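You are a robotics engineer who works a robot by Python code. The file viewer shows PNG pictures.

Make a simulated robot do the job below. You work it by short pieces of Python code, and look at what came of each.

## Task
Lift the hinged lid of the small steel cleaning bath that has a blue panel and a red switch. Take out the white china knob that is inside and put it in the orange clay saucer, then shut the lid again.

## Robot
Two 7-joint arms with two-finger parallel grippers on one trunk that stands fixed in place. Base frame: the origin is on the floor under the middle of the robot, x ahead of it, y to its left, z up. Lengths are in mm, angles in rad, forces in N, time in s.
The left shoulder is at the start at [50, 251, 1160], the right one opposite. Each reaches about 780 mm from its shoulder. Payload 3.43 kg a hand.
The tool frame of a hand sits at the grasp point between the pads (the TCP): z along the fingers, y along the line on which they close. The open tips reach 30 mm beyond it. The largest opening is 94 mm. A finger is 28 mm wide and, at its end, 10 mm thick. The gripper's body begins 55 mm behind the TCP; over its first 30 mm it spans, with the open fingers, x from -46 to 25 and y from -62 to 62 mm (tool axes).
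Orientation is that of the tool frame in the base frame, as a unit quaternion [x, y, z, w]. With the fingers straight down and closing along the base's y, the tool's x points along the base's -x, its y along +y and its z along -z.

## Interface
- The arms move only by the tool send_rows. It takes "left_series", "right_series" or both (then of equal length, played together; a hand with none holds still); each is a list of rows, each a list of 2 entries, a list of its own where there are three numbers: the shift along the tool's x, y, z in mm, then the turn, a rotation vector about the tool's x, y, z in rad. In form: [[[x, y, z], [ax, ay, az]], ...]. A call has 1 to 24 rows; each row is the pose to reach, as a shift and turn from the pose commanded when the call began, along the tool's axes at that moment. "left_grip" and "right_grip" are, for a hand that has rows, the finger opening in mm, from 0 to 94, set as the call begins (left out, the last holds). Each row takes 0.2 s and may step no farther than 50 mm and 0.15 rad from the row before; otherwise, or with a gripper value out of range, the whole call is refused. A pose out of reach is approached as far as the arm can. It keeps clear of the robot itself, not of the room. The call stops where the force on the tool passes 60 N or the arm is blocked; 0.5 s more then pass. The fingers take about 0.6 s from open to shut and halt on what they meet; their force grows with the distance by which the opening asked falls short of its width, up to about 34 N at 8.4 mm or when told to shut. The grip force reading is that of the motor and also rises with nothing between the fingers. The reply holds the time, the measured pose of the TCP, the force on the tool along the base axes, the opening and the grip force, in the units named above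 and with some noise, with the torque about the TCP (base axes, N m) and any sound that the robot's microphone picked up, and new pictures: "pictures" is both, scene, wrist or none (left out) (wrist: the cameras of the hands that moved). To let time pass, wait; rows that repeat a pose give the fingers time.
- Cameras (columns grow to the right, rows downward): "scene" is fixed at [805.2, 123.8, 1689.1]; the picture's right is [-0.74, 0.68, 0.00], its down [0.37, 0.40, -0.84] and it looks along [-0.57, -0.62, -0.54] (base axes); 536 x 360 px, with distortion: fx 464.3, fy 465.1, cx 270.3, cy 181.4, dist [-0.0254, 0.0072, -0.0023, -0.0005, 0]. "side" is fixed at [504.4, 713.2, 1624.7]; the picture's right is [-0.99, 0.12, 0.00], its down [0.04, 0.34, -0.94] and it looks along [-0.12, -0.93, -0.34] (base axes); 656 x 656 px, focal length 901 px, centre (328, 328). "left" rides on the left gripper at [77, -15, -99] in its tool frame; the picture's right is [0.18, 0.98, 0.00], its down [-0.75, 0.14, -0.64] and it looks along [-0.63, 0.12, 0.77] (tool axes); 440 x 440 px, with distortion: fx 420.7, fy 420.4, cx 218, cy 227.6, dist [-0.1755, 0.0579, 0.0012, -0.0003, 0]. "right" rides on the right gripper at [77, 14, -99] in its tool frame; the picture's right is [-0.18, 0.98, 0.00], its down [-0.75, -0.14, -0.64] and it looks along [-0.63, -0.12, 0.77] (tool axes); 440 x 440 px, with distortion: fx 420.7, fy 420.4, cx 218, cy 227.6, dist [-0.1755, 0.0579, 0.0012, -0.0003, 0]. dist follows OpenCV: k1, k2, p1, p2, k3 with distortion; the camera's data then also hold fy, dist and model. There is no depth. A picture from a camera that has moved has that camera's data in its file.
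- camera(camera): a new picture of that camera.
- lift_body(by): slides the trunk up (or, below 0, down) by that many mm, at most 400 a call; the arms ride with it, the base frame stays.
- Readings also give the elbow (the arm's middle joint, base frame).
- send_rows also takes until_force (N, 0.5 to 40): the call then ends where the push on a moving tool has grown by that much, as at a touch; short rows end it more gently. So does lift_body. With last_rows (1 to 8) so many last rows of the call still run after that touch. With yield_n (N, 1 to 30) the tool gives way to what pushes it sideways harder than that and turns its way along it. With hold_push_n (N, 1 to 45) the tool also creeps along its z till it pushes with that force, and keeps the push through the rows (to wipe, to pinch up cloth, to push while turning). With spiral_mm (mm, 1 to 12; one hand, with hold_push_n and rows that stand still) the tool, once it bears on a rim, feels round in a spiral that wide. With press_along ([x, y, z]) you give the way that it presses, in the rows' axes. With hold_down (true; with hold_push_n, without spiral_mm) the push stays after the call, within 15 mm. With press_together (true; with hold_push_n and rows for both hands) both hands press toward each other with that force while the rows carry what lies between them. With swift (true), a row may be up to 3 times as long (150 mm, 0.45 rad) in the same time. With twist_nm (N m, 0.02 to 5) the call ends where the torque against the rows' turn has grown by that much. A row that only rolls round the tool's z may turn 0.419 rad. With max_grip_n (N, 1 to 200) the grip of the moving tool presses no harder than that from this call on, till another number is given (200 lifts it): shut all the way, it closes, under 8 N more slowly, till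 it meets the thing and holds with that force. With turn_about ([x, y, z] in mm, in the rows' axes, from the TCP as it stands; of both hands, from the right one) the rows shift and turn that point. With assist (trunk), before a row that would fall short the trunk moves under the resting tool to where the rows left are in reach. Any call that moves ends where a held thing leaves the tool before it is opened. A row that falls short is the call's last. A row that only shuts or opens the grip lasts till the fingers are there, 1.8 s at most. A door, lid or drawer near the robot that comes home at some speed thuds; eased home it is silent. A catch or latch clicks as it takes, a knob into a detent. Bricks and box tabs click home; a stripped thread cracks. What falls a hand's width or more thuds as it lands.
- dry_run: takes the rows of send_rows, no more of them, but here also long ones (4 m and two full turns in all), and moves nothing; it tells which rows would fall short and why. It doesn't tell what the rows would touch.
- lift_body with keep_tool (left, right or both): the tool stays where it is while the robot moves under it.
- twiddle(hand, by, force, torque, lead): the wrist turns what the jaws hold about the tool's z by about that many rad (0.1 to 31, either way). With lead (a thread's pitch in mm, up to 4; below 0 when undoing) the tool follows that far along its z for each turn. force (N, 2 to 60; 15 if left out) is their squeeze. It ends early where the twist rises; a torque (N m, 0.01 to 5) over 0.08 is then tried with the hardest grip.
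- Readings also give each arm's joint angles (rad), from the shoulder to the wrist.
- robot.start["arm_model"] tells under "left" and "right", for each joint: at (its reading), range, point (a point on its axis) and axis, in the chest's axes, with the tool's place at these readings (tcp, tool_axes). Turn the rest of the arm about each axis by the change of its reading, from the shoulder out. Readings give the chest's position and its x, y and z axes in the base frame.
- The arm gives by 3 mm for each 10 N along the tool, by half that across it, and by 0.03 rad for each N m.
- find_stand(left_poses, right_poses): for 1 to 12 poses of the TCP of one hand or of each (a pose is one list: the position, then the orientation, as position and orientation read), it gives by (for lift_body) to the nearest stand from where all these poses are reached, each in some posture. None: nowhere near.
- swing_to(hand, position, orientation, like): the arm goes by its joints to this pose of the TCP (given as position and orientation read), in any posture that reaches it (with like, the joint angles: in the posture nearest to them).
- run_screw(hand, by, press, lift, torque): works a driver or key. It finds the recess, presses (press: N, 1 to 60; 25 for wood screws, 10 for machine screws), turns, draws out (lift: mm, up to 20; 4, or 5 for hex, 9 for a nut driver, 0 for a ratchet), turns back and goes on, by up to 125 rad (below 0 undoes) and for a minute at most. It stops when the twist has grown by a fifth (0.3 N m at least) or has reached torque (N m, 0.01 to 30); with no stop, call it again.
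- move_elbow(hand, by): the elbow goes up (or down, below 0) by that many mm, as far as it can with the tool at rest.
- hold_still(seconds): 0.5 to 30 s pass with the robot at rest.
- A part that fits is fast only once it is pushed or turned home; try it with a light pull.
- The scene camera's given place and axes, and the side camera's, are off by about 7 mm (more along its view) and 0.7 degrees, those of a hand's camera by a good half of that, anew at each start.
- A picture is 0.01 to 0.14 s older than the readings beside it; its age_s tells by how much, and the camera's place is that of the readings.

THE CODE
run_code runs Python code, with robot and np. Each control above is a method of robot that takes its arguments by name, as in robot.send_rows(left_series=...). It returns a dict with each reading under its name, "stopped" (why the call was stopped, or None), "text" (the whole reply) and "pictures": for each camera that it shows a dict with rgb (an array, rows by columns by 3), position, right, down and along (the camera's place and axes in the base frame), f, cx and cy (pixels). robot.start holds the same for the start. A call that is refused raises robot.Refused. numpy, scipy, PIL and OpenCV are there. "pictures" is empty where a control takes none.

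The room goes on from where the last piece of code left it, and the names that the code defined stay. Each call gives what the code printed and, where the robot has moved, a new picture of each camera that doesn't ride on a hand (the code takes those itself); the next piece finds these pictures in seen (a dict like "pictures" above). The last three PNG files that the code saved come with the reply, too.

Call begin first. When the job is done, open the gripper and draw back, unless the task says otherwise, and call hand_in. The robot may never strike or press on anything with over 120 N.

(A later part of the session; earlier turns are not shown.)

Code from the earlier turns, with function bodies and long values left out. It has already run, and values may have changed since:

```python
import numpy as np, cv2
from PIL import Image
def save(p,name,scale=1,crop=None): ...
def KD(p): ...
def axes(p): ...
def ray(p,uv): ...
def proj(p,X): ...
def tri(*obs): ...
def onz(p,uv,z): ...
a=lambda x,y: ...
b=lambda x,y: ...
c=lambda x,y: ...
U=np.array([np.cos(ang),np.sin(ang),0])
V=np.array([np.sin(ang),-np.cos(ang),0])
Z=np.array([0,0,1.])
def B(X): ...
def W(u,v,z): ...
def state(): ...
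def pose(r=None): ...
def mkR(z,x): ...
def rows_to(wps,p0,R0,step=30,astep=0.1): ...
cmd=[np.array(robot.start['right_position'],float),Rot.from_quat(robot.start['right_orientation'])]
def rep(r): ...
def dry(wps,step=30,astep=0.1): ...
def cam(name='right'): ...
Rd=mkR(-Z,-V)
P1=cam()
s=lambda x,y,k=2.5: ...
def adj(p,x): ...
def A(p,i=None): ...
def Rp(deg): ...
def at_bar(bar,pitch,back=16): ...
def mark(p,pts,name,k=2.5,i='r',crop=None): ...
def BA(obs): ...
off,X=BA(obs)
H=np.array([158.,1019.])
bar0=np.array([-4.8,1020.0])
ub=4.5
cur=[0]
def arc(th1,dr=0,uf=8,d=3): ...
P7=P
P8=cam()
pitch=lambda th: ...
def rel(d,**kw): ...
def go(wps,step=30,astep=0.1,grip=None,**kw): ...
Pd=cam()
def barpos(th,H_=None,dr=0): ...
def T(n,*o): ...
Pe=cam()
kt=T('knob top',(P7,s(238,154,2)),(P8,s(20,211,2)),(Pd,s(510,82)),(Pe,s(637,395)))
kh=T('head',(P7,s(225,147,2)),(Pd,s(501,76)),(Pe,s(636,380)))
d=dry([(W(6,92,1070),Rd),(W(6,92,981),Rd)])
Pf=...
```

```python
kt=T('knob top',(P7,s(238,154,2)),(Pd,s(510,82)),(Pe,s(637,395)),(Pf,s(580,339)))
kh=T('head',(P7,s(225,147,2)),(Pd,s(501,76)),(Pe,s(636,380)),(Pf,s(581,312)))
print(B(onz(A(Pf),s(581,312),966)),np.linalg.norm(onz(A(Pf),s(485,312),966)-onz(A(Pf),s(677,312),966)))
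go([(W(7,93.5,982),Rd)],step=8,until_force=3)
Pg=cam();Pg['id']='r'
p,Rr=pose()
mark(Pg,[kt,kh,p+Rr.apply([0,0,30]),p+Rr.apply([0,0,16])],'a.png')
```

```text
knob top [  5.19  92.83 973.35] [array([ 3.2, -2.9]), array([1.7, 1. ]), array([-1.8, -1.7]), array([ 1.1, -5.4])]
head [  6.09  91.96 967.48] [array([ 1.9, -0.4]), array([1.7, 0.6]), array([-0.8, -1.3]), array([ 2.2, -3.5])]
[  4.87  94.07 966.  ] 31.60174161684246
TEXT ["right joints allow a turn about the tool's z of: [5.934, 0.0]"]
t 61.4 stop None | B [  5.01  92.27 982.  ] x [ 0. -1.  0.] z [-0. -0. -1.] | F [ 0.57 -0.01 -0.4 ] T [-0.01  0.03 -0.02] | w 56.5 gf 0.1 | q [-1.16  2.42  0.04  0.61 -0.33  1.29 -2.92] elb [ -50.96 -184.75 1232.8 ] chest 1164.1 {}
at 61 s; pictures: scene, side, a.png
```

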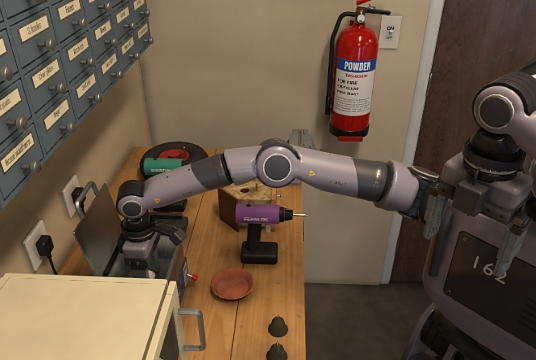

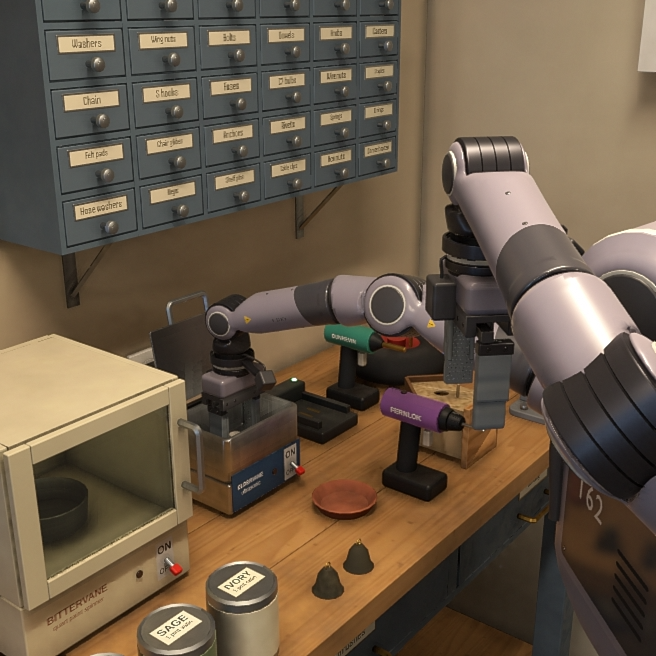

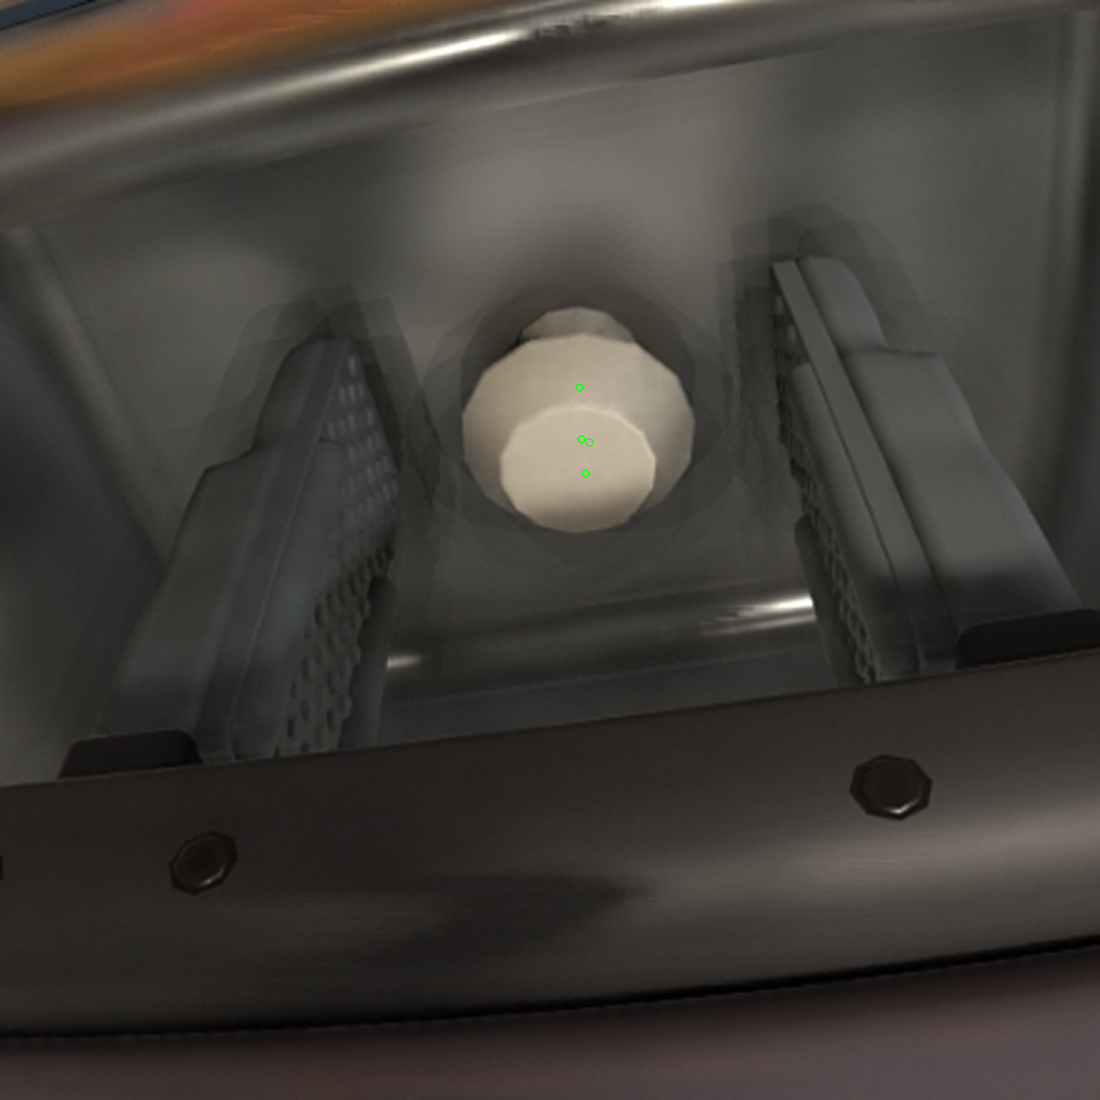

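```python
go([tuple(cmd)],grip=0,max_grip_n=14)
rep(state())
grasp_z=pose()[0][2]
Ph=cam()
go([(W(7,92,1005),Rd)],step=8,until_force=6)
Pi=cam()
Image.fromarray(np.hstack([Ph['rgb'],Pi['rgb']])).resize((1760,880),Image.LANCZOS).save('a.png')
```

```text
TEXT ["right joints allow a turn about the tool's z of: [5.934, 0.0]"]
t 63.5 stop None | B [  4.93  92.21 981.9 ] x [ 0. -1.  0.] z [-0. -0. -1.] | F [0.01 0.57 0.4 ] T [-0.03 -0.01 -0.02] | w 30.6 gf 13.2 | q [-1.16  2.41  0.04  0.61 -0.33  1.29 -2.92] elb [ -50.96 -184.75 1232.8 ] chest 1164.1 {}
t 64.0 stop None | B [  5.01  92.27 981.9 ] x [ 0. -1.  0.] z [-0. -0. -1.] | F [0.85 0.13 0.2 ] T [-0.02  0.01  0.  ] | w 30.6 gf 12.4 | q [-1.16  2.41  0.04  0.61 -0.33  1.29 -2.92] elb [ -50.96 -184.75 1232.8 ] chest 1164.1 {}
TEXT ["right joints allow a turn about the tool's z of: [5.934, -0.175]"]
t 65.3 stop None | B [   3.72   91.31 1004.7 ] x [ 0. -1.  0.] z [-0. -0. -1.] | F [ 0.85 -0.01 -0.5 ] T [ 0.01 -0.06 -0.04] | w 30.6 gf 12.6 | q [-1.11  2.42  0.04  0.6  -0.34  1.34 -2.91] elb [ -52.94 -184.86 1247.8 ] chest 1164.1 {}
at 65 s; pictures: scene, side, a.png
```

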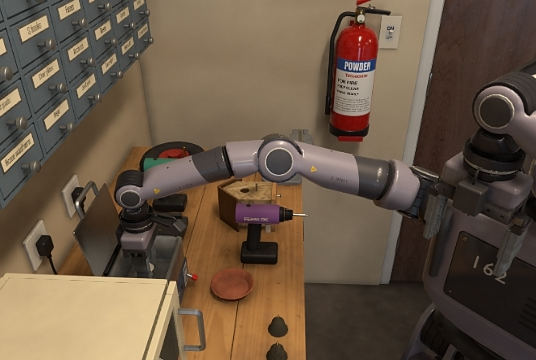

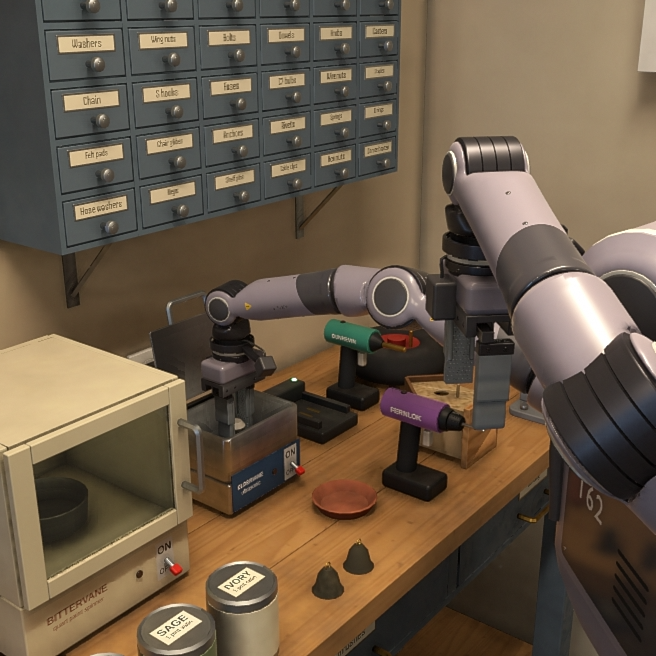

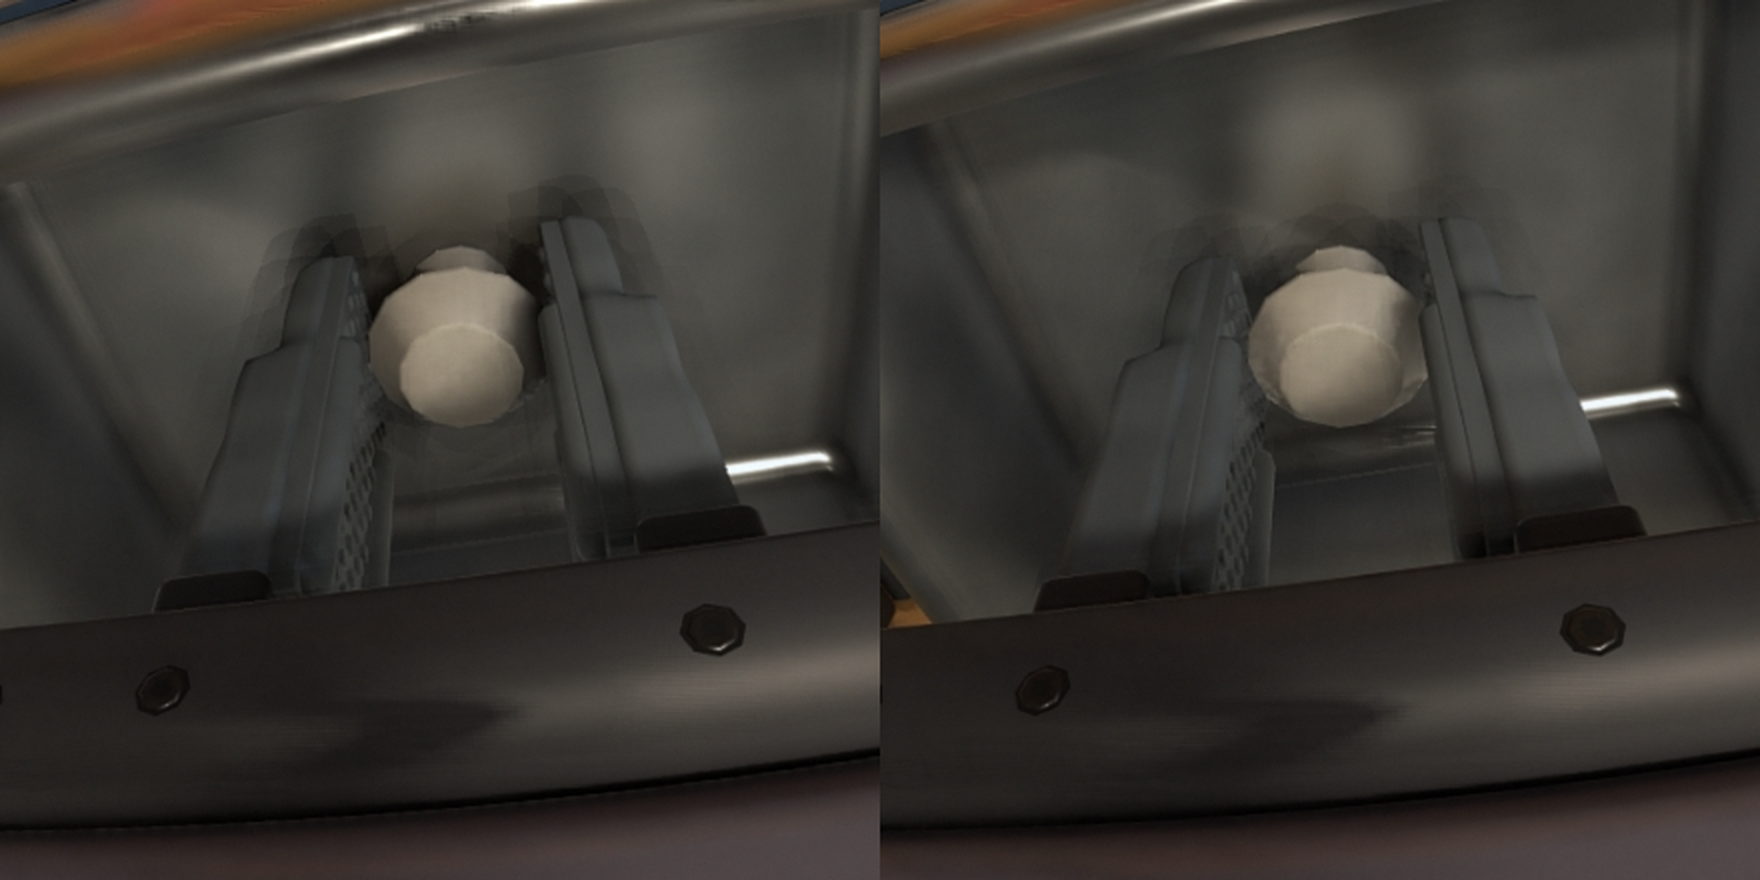

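```python
print('drill edge',B(onz(A(P1),s(170,370),1018)),B(onz(A(P1),s(42,60),1018)))
go([(W(6,88,1095),Rd)],step=15)
go([(W(-20,-84,1095),Rd),(W(-50,-84,1030),Rd)],step=18)
Pj=cam();Pj['id']='r'
p,Rr=pose()
mark(Pj,[X['saucerb'],X['saucerrim'],X['sw']],'a.png')
```

```text
drill edge [-145.61  -83.48 1018.  ] [-143.85 -187.41 1018.  ]
TEXT ["right joints allow a turn about the tool's z of: [5.934, -0.175]"]
t 67.1 stop None | B [   4.86   88.1  1096.4 ] x [ 0. -1.  0.] z [-0. -0. -1.] | F [-0.48  0.93 -0.5 ] T [ 0.01 -0.02  0.03] | w 30.6 gf 12.5 | q [-1.02  2.44  0.1   0.46 -0.44  1.58 -2.91] elb [ -50.2  -193.75 1267.2 ] chest 1163.5 {}
TEXT ["right joints allow a turn about the tool's z of: [5.76, -0.698]"]
t 70.3 stop None | B [ -51.85  -85.8  1030.7 ] x [ 0. -1.  0.] z [-0.01 -0.   -1.  ] | F [ 0.43  0.56 -0.3 ] T [ 0.03  0.01 -0.03] | w 30.6 gf 12.1 | q [ 0.02  2.19 -0.38  1.81 -0.99  1.15 -2.36] elb [-228.39 -285.48 1328.8 ] chest 1163.7 {}
at 70 s; pictures: scene, side, a.png
```

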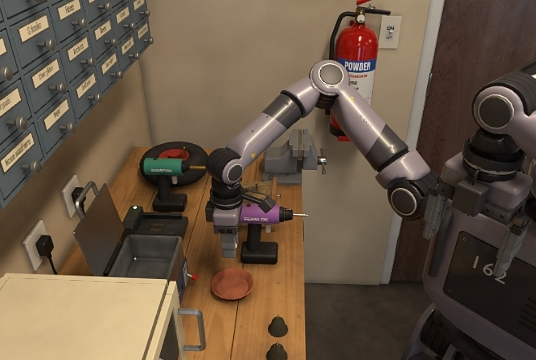

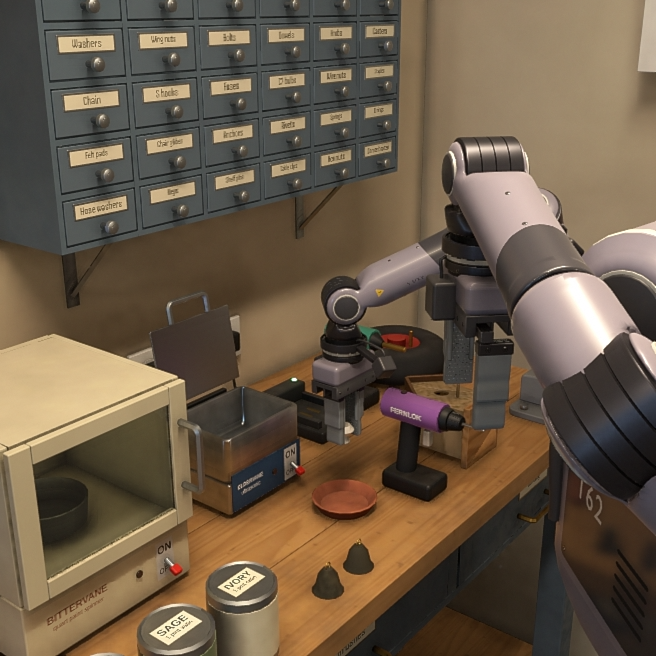

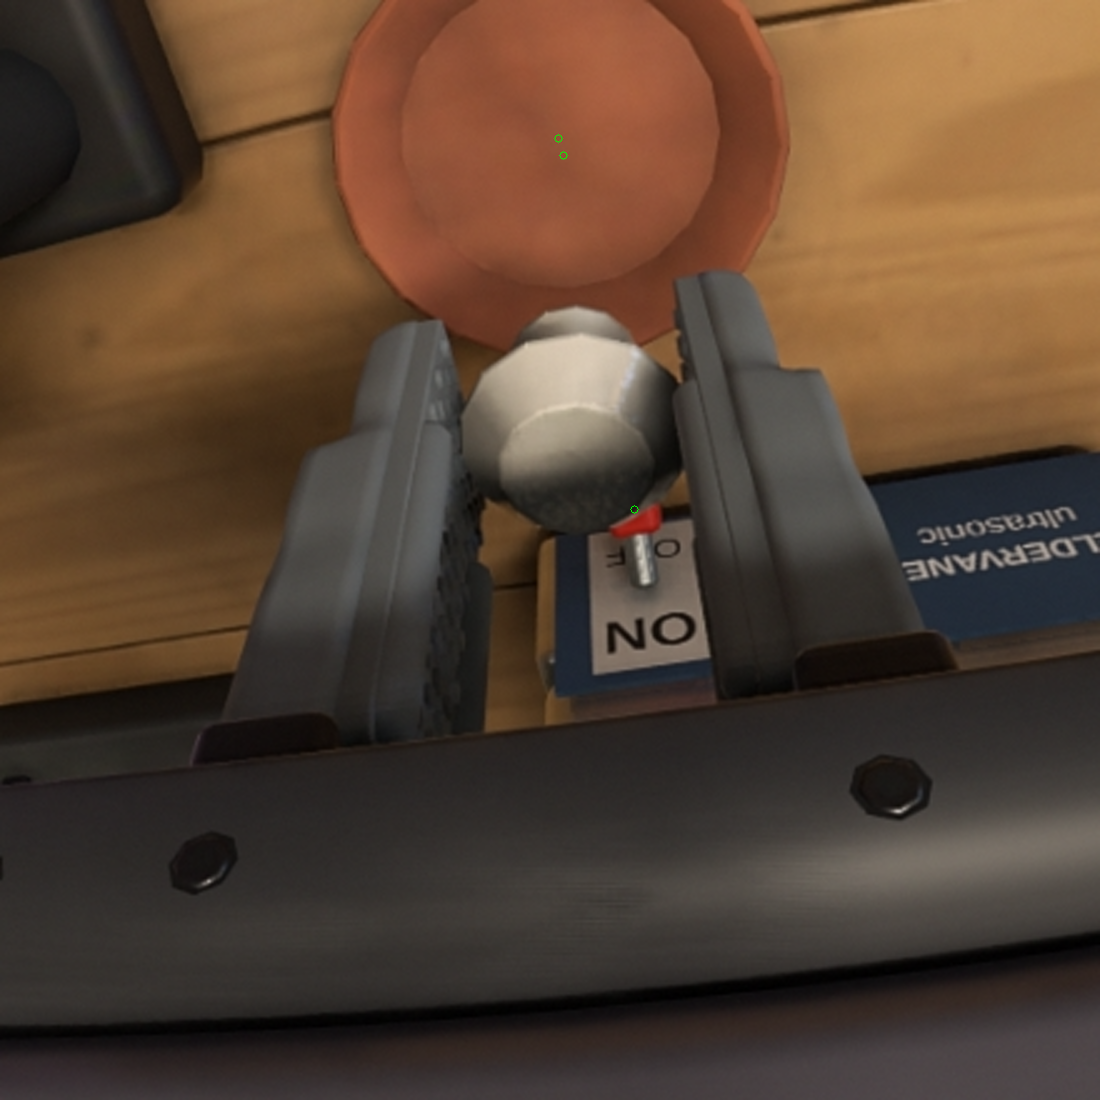

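```python
r=go([(W(-52,-83,932),Rd)],step=12,until_force=4)
if not r['stopped']:
    r=go([(W(-52,-83,908),Rd)],step=1.5,until_force=2.5)
rep(state())
Pk=cam();save(Pk,'a.png',2)
save(cam('side'),'b.png',5,(280,400,440,540))
```

```text
TEXT ["right joints allow a turn about the tool's z of: [5.934, -0.698]"]
t 74.6 stop None | B [-54.03 -84.84 934.  ] x [ 0. -1.  0.] z [-0.01 -0.   -1.  ] | F [0.  0.  0.3] T [ 0.01  0.04 -0.02] | w 30.6 gf 12.9 | q [-0.2   2.04 -0.37  1.81 -1.17  0.94 -2.27] elb [-221.61 -249.46 1290.3 ] chest 1164.7 {}
TEXT ["right joints allow a turn about the tool's z of: [5.934, -0.698]", "stopped in row 10 (right hand): the force on the tool changed by as much as was asked; the commanded pose now lies on the row's line, as far along as the tool got"]
cmd reset
t 77.2 stop stopped in row 10 (right hand): the force on the tool changed by as much as was asked; the commanded pose now lies on the row's line, as far along as the tool got | B [-53.36 -83.09 921.4 ] x [ 0. -1.  0.] z [-0.01 -0.   -1.  ] | F [-0.   -0.14  0.2 ] T [-0.01 -0.02 -0.01] | w 30.6 gf 12.9 | q [-0.24  2.02 -0.35  1.8  -1.2   0.93 -2.26] elb [-218.05 -244.07 1285.  ] chest 1164.6 {}
t 77.7 stop None | B [-53.43 -83.16 921.4 ] x [ 0. -1.  0.] z [-0.01 -0.   -1.  ] | F [ 1.06  0.05 -0.2 ] T [-0.01 -0.01  0.  ] | w 30.6 gf 12.7 | q [-0.24  2.02 -0.35  1.8  -1.2   0.93 -2.26] elb [-218.05 -244.07 1285.  ] chest 1164.7 {}
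at 78 s; pictures: scene, side, a.png, b.png
```

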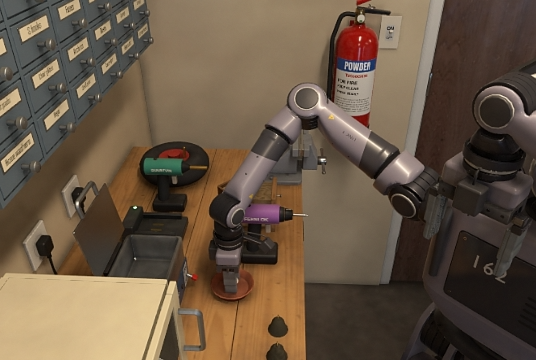

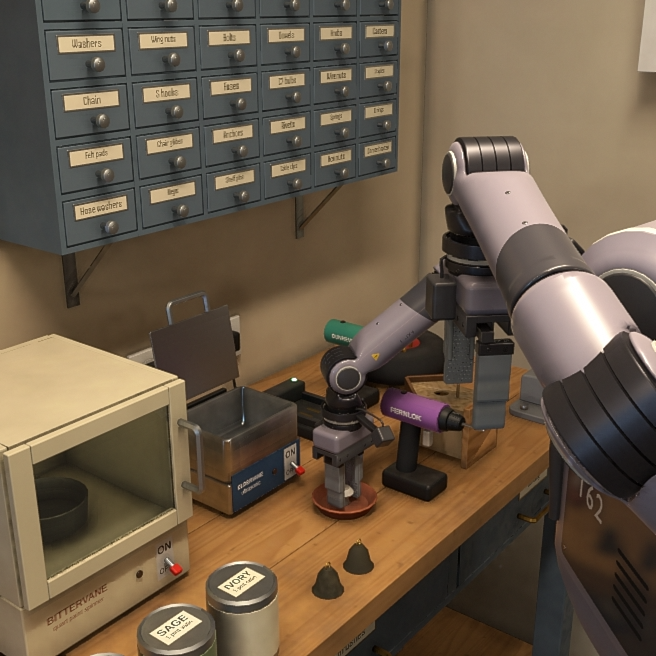

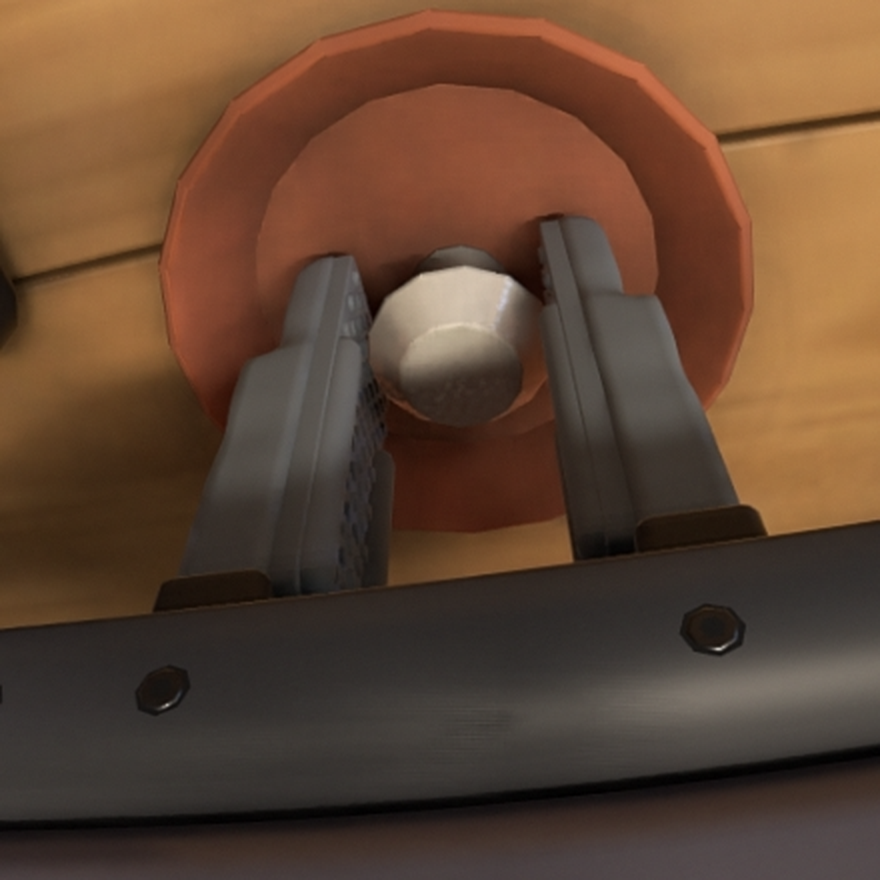

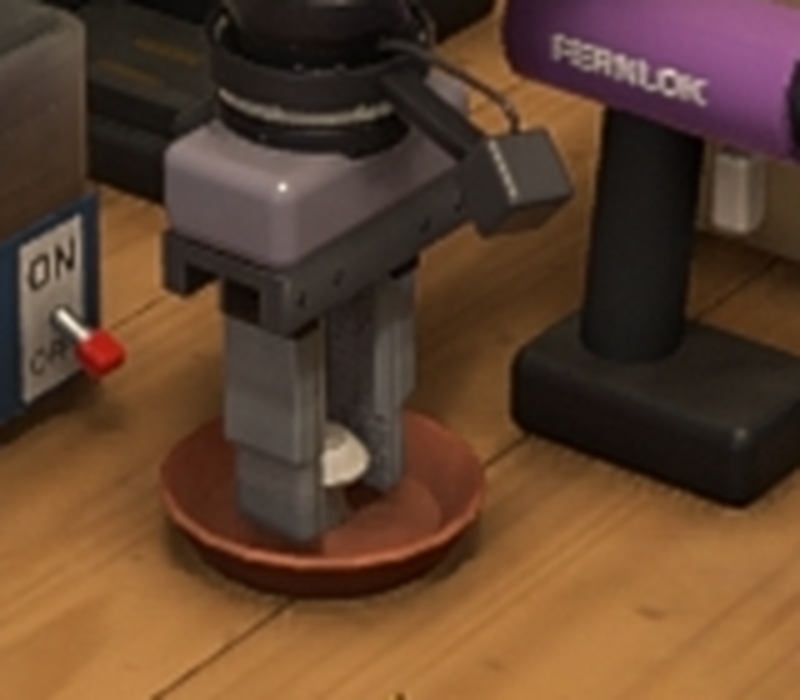

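```python
for i in range(8):
    p,Rr=cmd
    go([(p-Z*1.0,Rr)])
    r=state(); fz=r['right_ft_force'][2]; print('   z',pose()[0][2],'fz',fz)
    if fz>1.8: break
```

```text
TEXT ["right joints allow a turn about the tool's z of: [5.934, -0.698]"]
t 78.1 stop None | B [-53.17 -84.43 920.7 ] x [ 0. -1.  0.] z [-0.01 -0.   -1.  ] | F [-0.22 -0.21  1.8 ] T [-0.05  0.01 -0.01] | w 30.6 gf 12.2 | q [-0.24  2.02 -0.35  1.81 -1.2   0.92 -2.25] elb [-218.84 -244.7  1279.6 ] chest 1164.7 {}
   z 920.7 fz 2.1
at 79 s; pictures: scene, side
```

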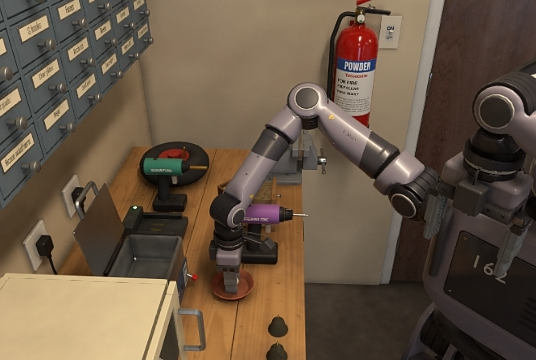

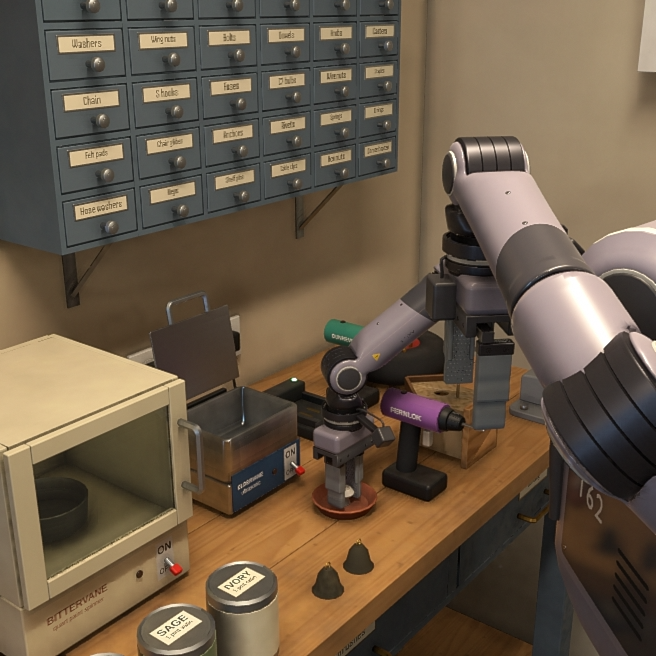

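```python
go([tuple(cmd)],grip=46)
rep(state())
Pl=cam()
p,Rr=cmd
go([(p+Z*40,Rr)],step=8)
Pm=cam()
go([(W(-40,-84,1100),Rd)],step=20)
Image.fromarray(np.hstack([Pl['rgb'],Pm['rgb']])).resize((1760,880),Image.LANCZOS).save('a.png')
save(cam('side'),'b.png',5,(280,400,440,540))
```

```text
TEXT ["right joints allow a turn about the tool's z of: [5.934, -0.698]"]
t 79.2 stop None | B [-52.53 -84.09 920.2 ] x [ 0. -1.  0.] z [-0.01 -0.   -1.  ] | F [-0.85  0.01 -1.2 ] T [0.05 0.02 0.01] | w 45.7 gf 0.0 | q [-0.24  2.02 -0.35  1.81 -1.2   0.92 -2.25] elb [-222.37 -244.49 1278.  ] chest 1164.6 {}
t 79.7 stop None | B [-52.38 -83.95 920.5 ] x [ 0. -1.  0.] z [-0.01 -0.   -1.  ] | F [0.92 0.2  0.4 ] T [-0.04 -0.01  0.04] | w 45.7 gf 0.0 | q [-0.24  2.02 -0.35  1.81 -1.2   0.92 -2.25] elb [-222.37 -244.49 1278.  ] chest 1164.6 {}
TEXT ["right joints allow a turn about the tool's z of: [5.76, -0.698]"]
t 81.1 stop None | B [-53.55 -85.77 960.5 ] x [ 0. -1.  0.] z [-0.01 -0.   -1.  ] | F [-0.42  0.01  0.6 ] T [ 0.01 -0.02 -0.02] | w 45.7 gf 0.1 | q [-0.12  2.08 -0.39  1.82 -1.13  1.   -2.29] elb [-226.17 -259.42 1297.8 ] chest 1164.7 {}
TEXT ["right joints allow a turn about the tool's z of: [5.585, -0.698]"]
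t 83.1 stop None | B [ -40.46  -85.64 1101.5 ] x [-0.01 -1.    0.  ] z [ 0. -0. -1.] | F [-0.21  0.22 -0.1 ] T [ 0.01 -0.01 -0.01] | w 45.7 gf 0.0 | q [ 0.06  2.26 -0.27  1.73 -0.89  1.32 -2.39] elb [-226.16 -299.16 1350.2 ] chest 1165.3 {}
at 83 s; pictures: scene, side, a.png, b.png
```

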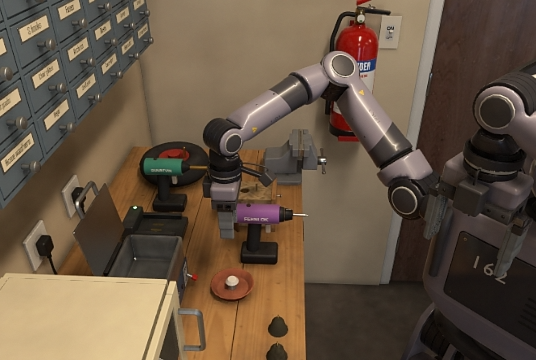

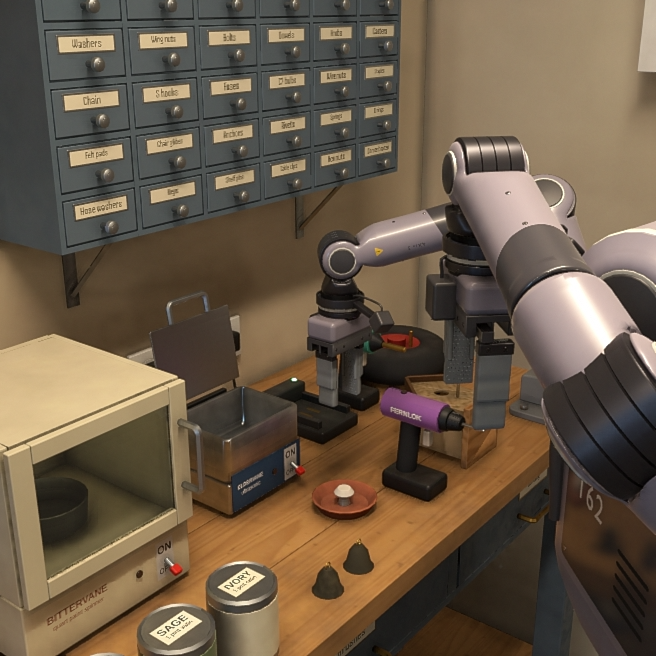

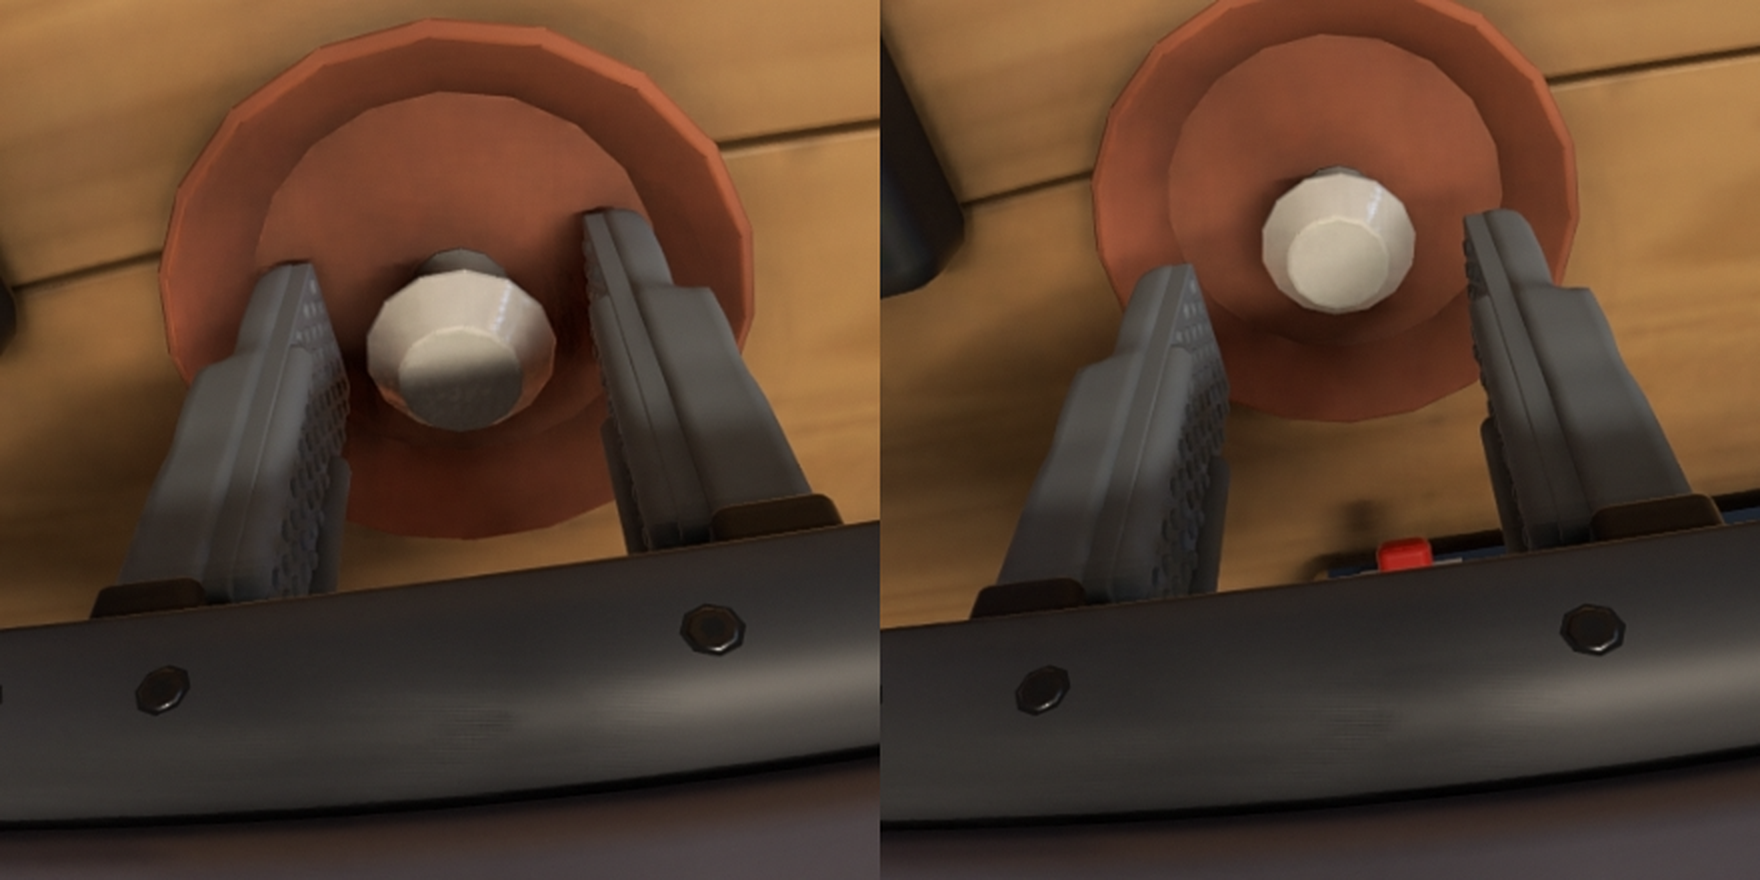

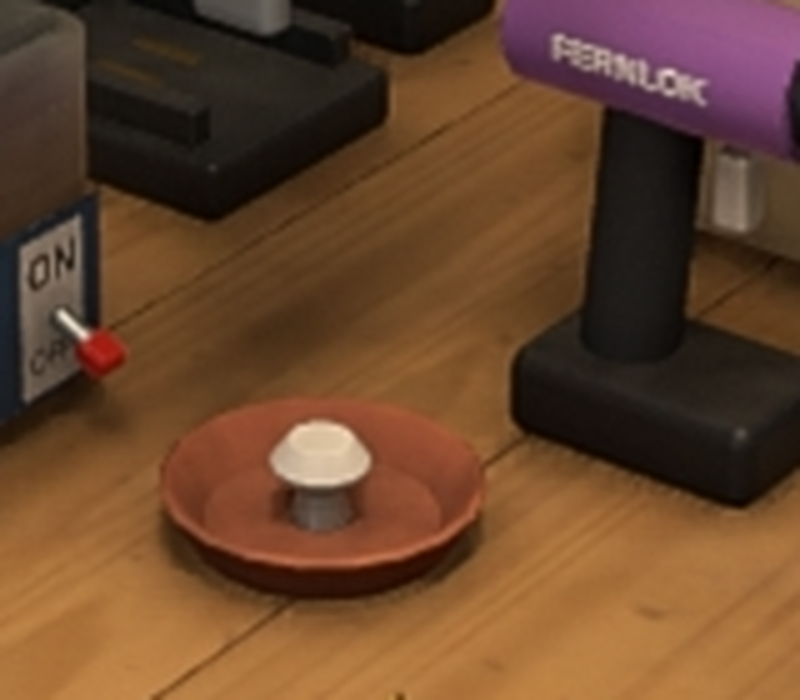

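```python
_go=go
import io,contextlib
go([(W(0,-20,1135),mkR(-Z,U))],step=20,grip=22)
go([(W(0,40,1160),Rp(70)),(W(4,80,1205),Rp(50))],step=20)
barO=W(5.5,194.5,1179.2)
go([at_bar(barO,40.8,52)],step=15)
Pn=cam();Pn['id']='r'
mark(Pn,[barO,barO+U*30,barO-U*30],'a.png',2)
```

```text
TEXT ["right joints allow a turn about the tool's z of: [4.014, -2.269]"]
t 86.6 stop None | B [  -0.02  -21.15 1134.7 ] x [ 1.   -0.    0.01] z [ 0.01 -0.   -1.  ] | F [-0.64 -0.06  0.4 ] T [-0.02  0.02  0.  ] | w 21.5 gf 0.0 | q [-0.31  2.33 -0.01  1.34 -0.77  1.42 -0.94] elb [-158.53 -261.52 1354.2 ] chest 1166.5 {}
TEXT ["right joints allow a turn about the tool's z of: [3.84, -2.269]"]
t 88.7 stop None | B [   4.08   79.84 1206.2 ] x [ 1. -0. -0.] z [ 0.    0.64 -0.77] | F [ 0.44  0.98 -0.3 ] T [ 0.    0.   -0.01] | w 21.5 gf 0.0 | q [-0.22  2.35 -0.    1.4  -1.28  0.96 -0.71] elb [-166.23 -273.41 1364.9 ] chest 1166.0 {}
TEXT ["right joints allow a turn about the tool's z of: [3.84, -2.269]"]
t 90.4 stop None | B [   5.07  152.67 1213.7 ] x [1. 0. 0.] z [ 0.    0.75 -0.66] | F [-1.07 -0.33 -0.9 ] T [ 0.01 -0.02 -0.01] | w 21.5 gf 0.0 | q [-0.46  2.35  0.09  1.11 -1.31  0.8  -0.78] elb [-131.5  -244.59 1343.  ] chest 1166.0 {}
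at 90 s; pictures: scene, side, a.png
```

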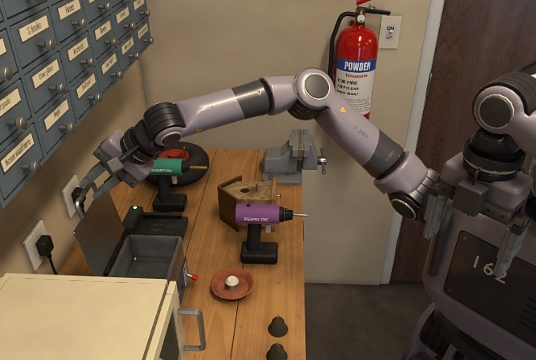

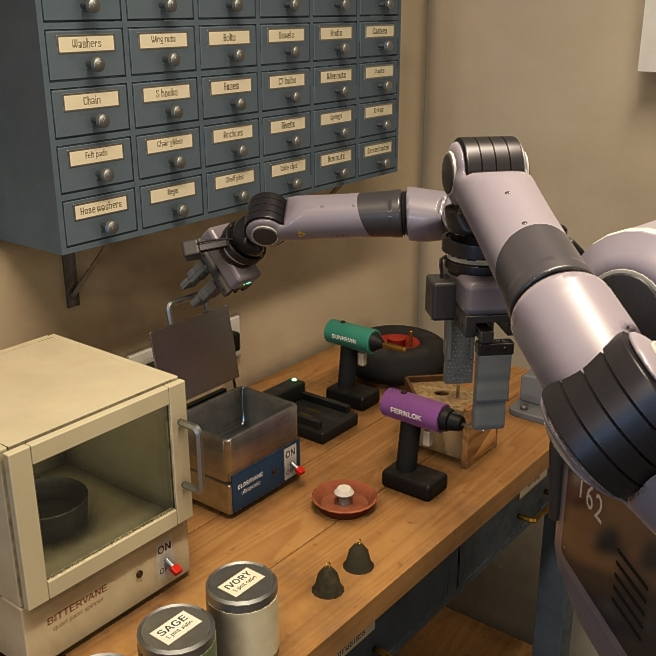

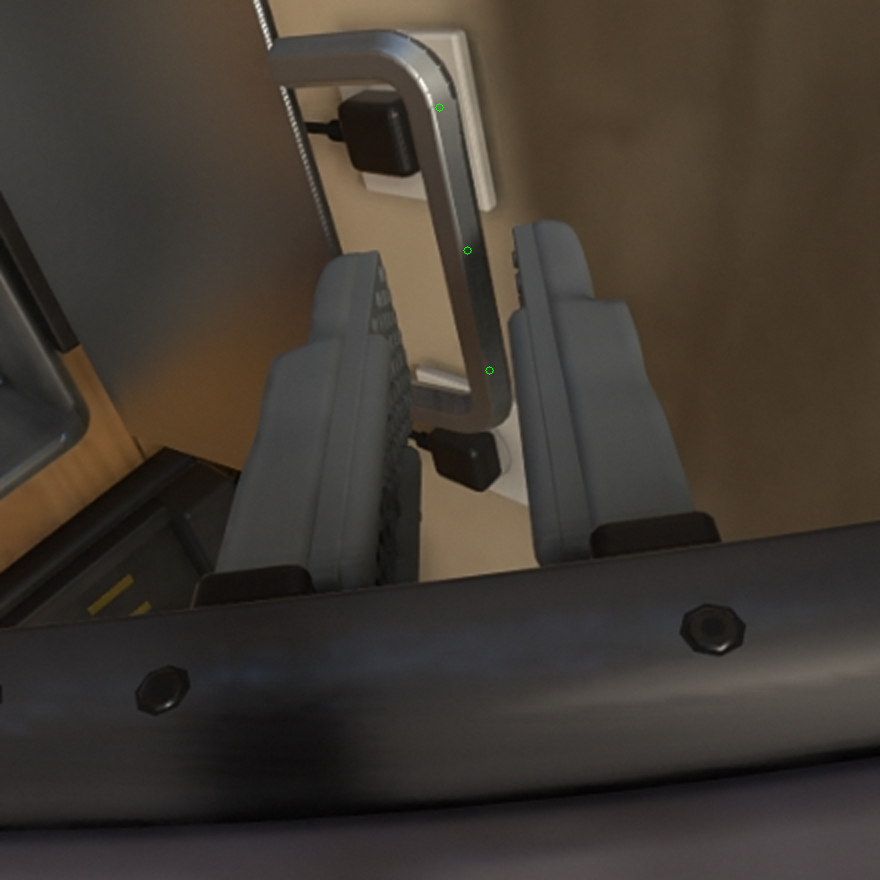

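```python
d=dry([at_bar(barO,40.8,14)]+[at_bar(barpos(t,None,1.5),pitch(t),14) for t in range(90,-1,-10)]+[at_bar(barpos(0),30,70)],50,0.15)
if 'every row' in d['text']:
    r=go([at_bar(barO,40.8,14)],step=6,until_force=3)
    Po=cam()
    if not r['stopped']:
        go([tuple(cmd)],grip=0,max_grip_n=8)
        rep(state())
    Pp=cam()
    Image.fromarray(np.hstack([Po['rgb'],Pp['rgb']])).resize((1760,880),Image.LANCZOS).save('a.png')
```

```text
every row is in reach
TEXT ["right joints allow a turn about the tool's z of: [4.014, -2.094]"]
t 92.3 stop None | B [   5.71  181.51 1187.8 ] x [1. 0. 0.] z [ 0.    0.75 -0.66] | F [ 0.28 -0.43 -0.1 ] T [-0.01  0.02  0.03] | w 21.5 gf 0.0 | q [-0.63  2.34  0.16  0.96 -1.25  0.76 -0.85] elb [-114.55 -221.69 1325.4 ] chest 1166.0 {}
TEXT ["right joints allow a turn about the tool's z of: [4.014, -2.094]"]
t 94.0 stop None | B [   5.16  181.95 1189.1 ] x [ 1. -0.  0.] z [ 0.    0.76 -0.65] | F [0.45 1.55 2.7 ] T [0.01 0.01 0.  ] | w 9.5 gf 19.9 | q [-0.63  2.34  0.16  0.96 -1.25  0.76 -0.85] elb [-114.55 -221.69 1325.4 ] chest 1166.0 {}
t 94.5 stop None | B [   5.08  181.88 1189.1 ] x [ 1. -0.  0.] z [ 0.    0.76 -0.65] | F [-0.4   1.14  3.2 ] T [ 0.02 -0.02 -0.01] | w 9.5 gf 20.5 | q [-0.63  2.34  0.16  0.96 -1.25  0.76 -0.85] elb [-114.8  -223.88 1321.6 ] chest 1166.0 {}
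at 94 s; pictures: scene, side, a.png
```

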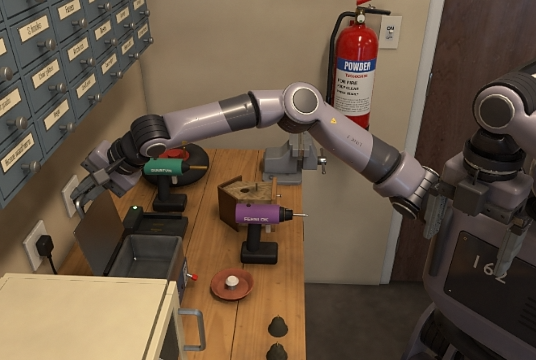

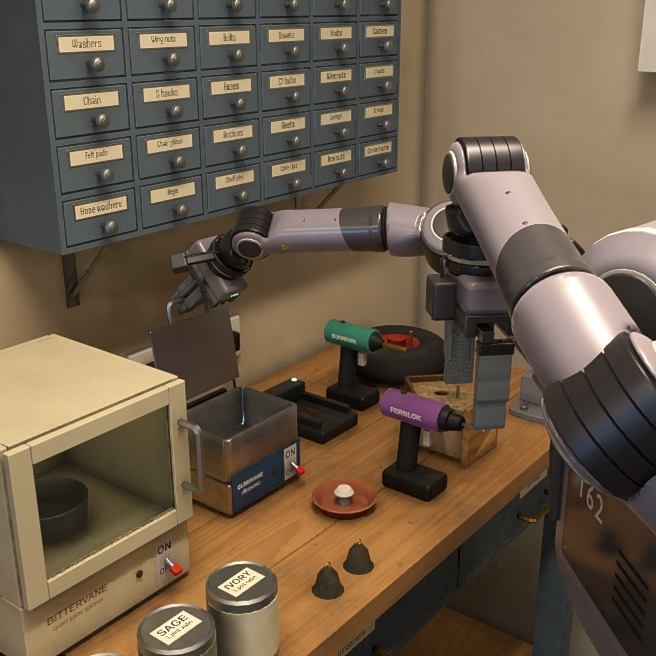

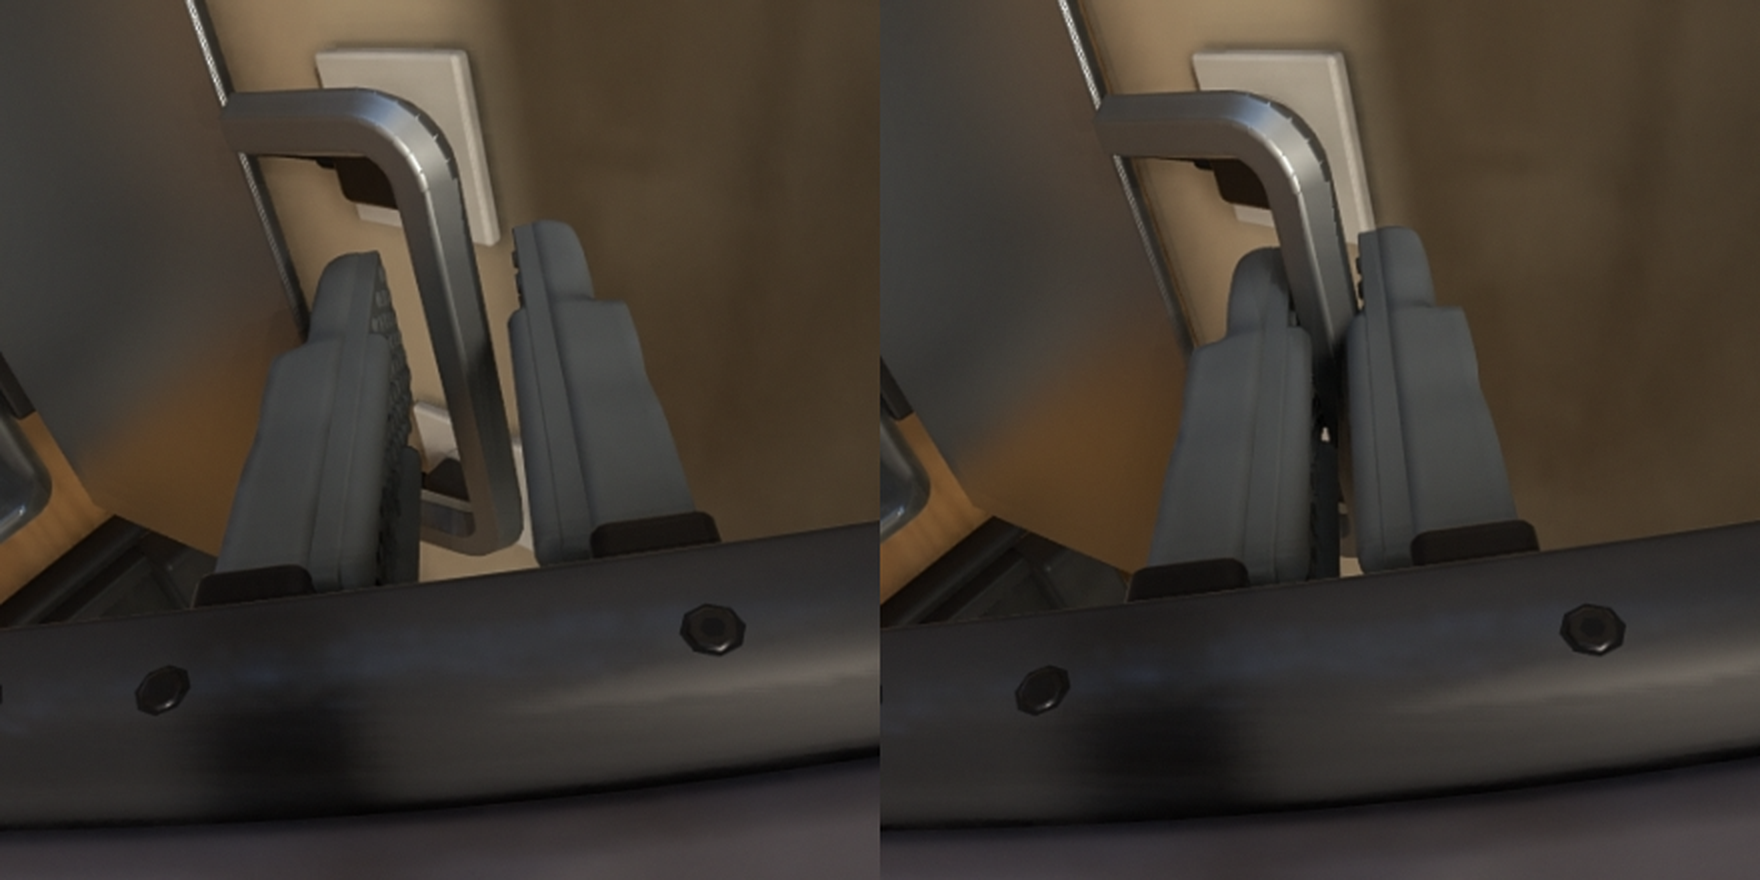

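```python
cur[0]=102.8;ub=5.0
for t,dr in ((90,3),(70,2.5),(50,2),(30,2),(12,2)):
    r=arc(t,dr=dr,uf=7)
    if r['stopped']: break
P=cam();save(P,'a.png',2)
```

```text
TEXT ["right joints allow a turn about the tool's z of: [3.84, -2.269]", "stopped in row 5 (right hand): the force on the tool changed by as much as was asked; the commanded pose now lies on the row's line, as far along as the tool got"]
cmd reset
t 96.8 stop stopped in row 5 (right hand): the force on the tool changed by as much as was asked; the commanded pose now lies on the row's line, as far along as the tool got | B [   4.67  149.78 1191.7 ] x [ 1. -0.  0.] z [ 0.    0.75 -0.66] | F [ 1.35  0.33 -6.5 ] T [ 0.01  0.01 -0.03] | w 9.3 gf 19.5 | q [-0.45  2.34  0.04  1.19 -1.35  0.75 -0.7 ] elb [-137.53 -245.55 1342.5 ] chest 1166.0 {}
  th 90.8 r 163.5 Frad -5.2 Ftan -0.4 w 9.3
at 97 s; pictures: scene, side, a.png
```

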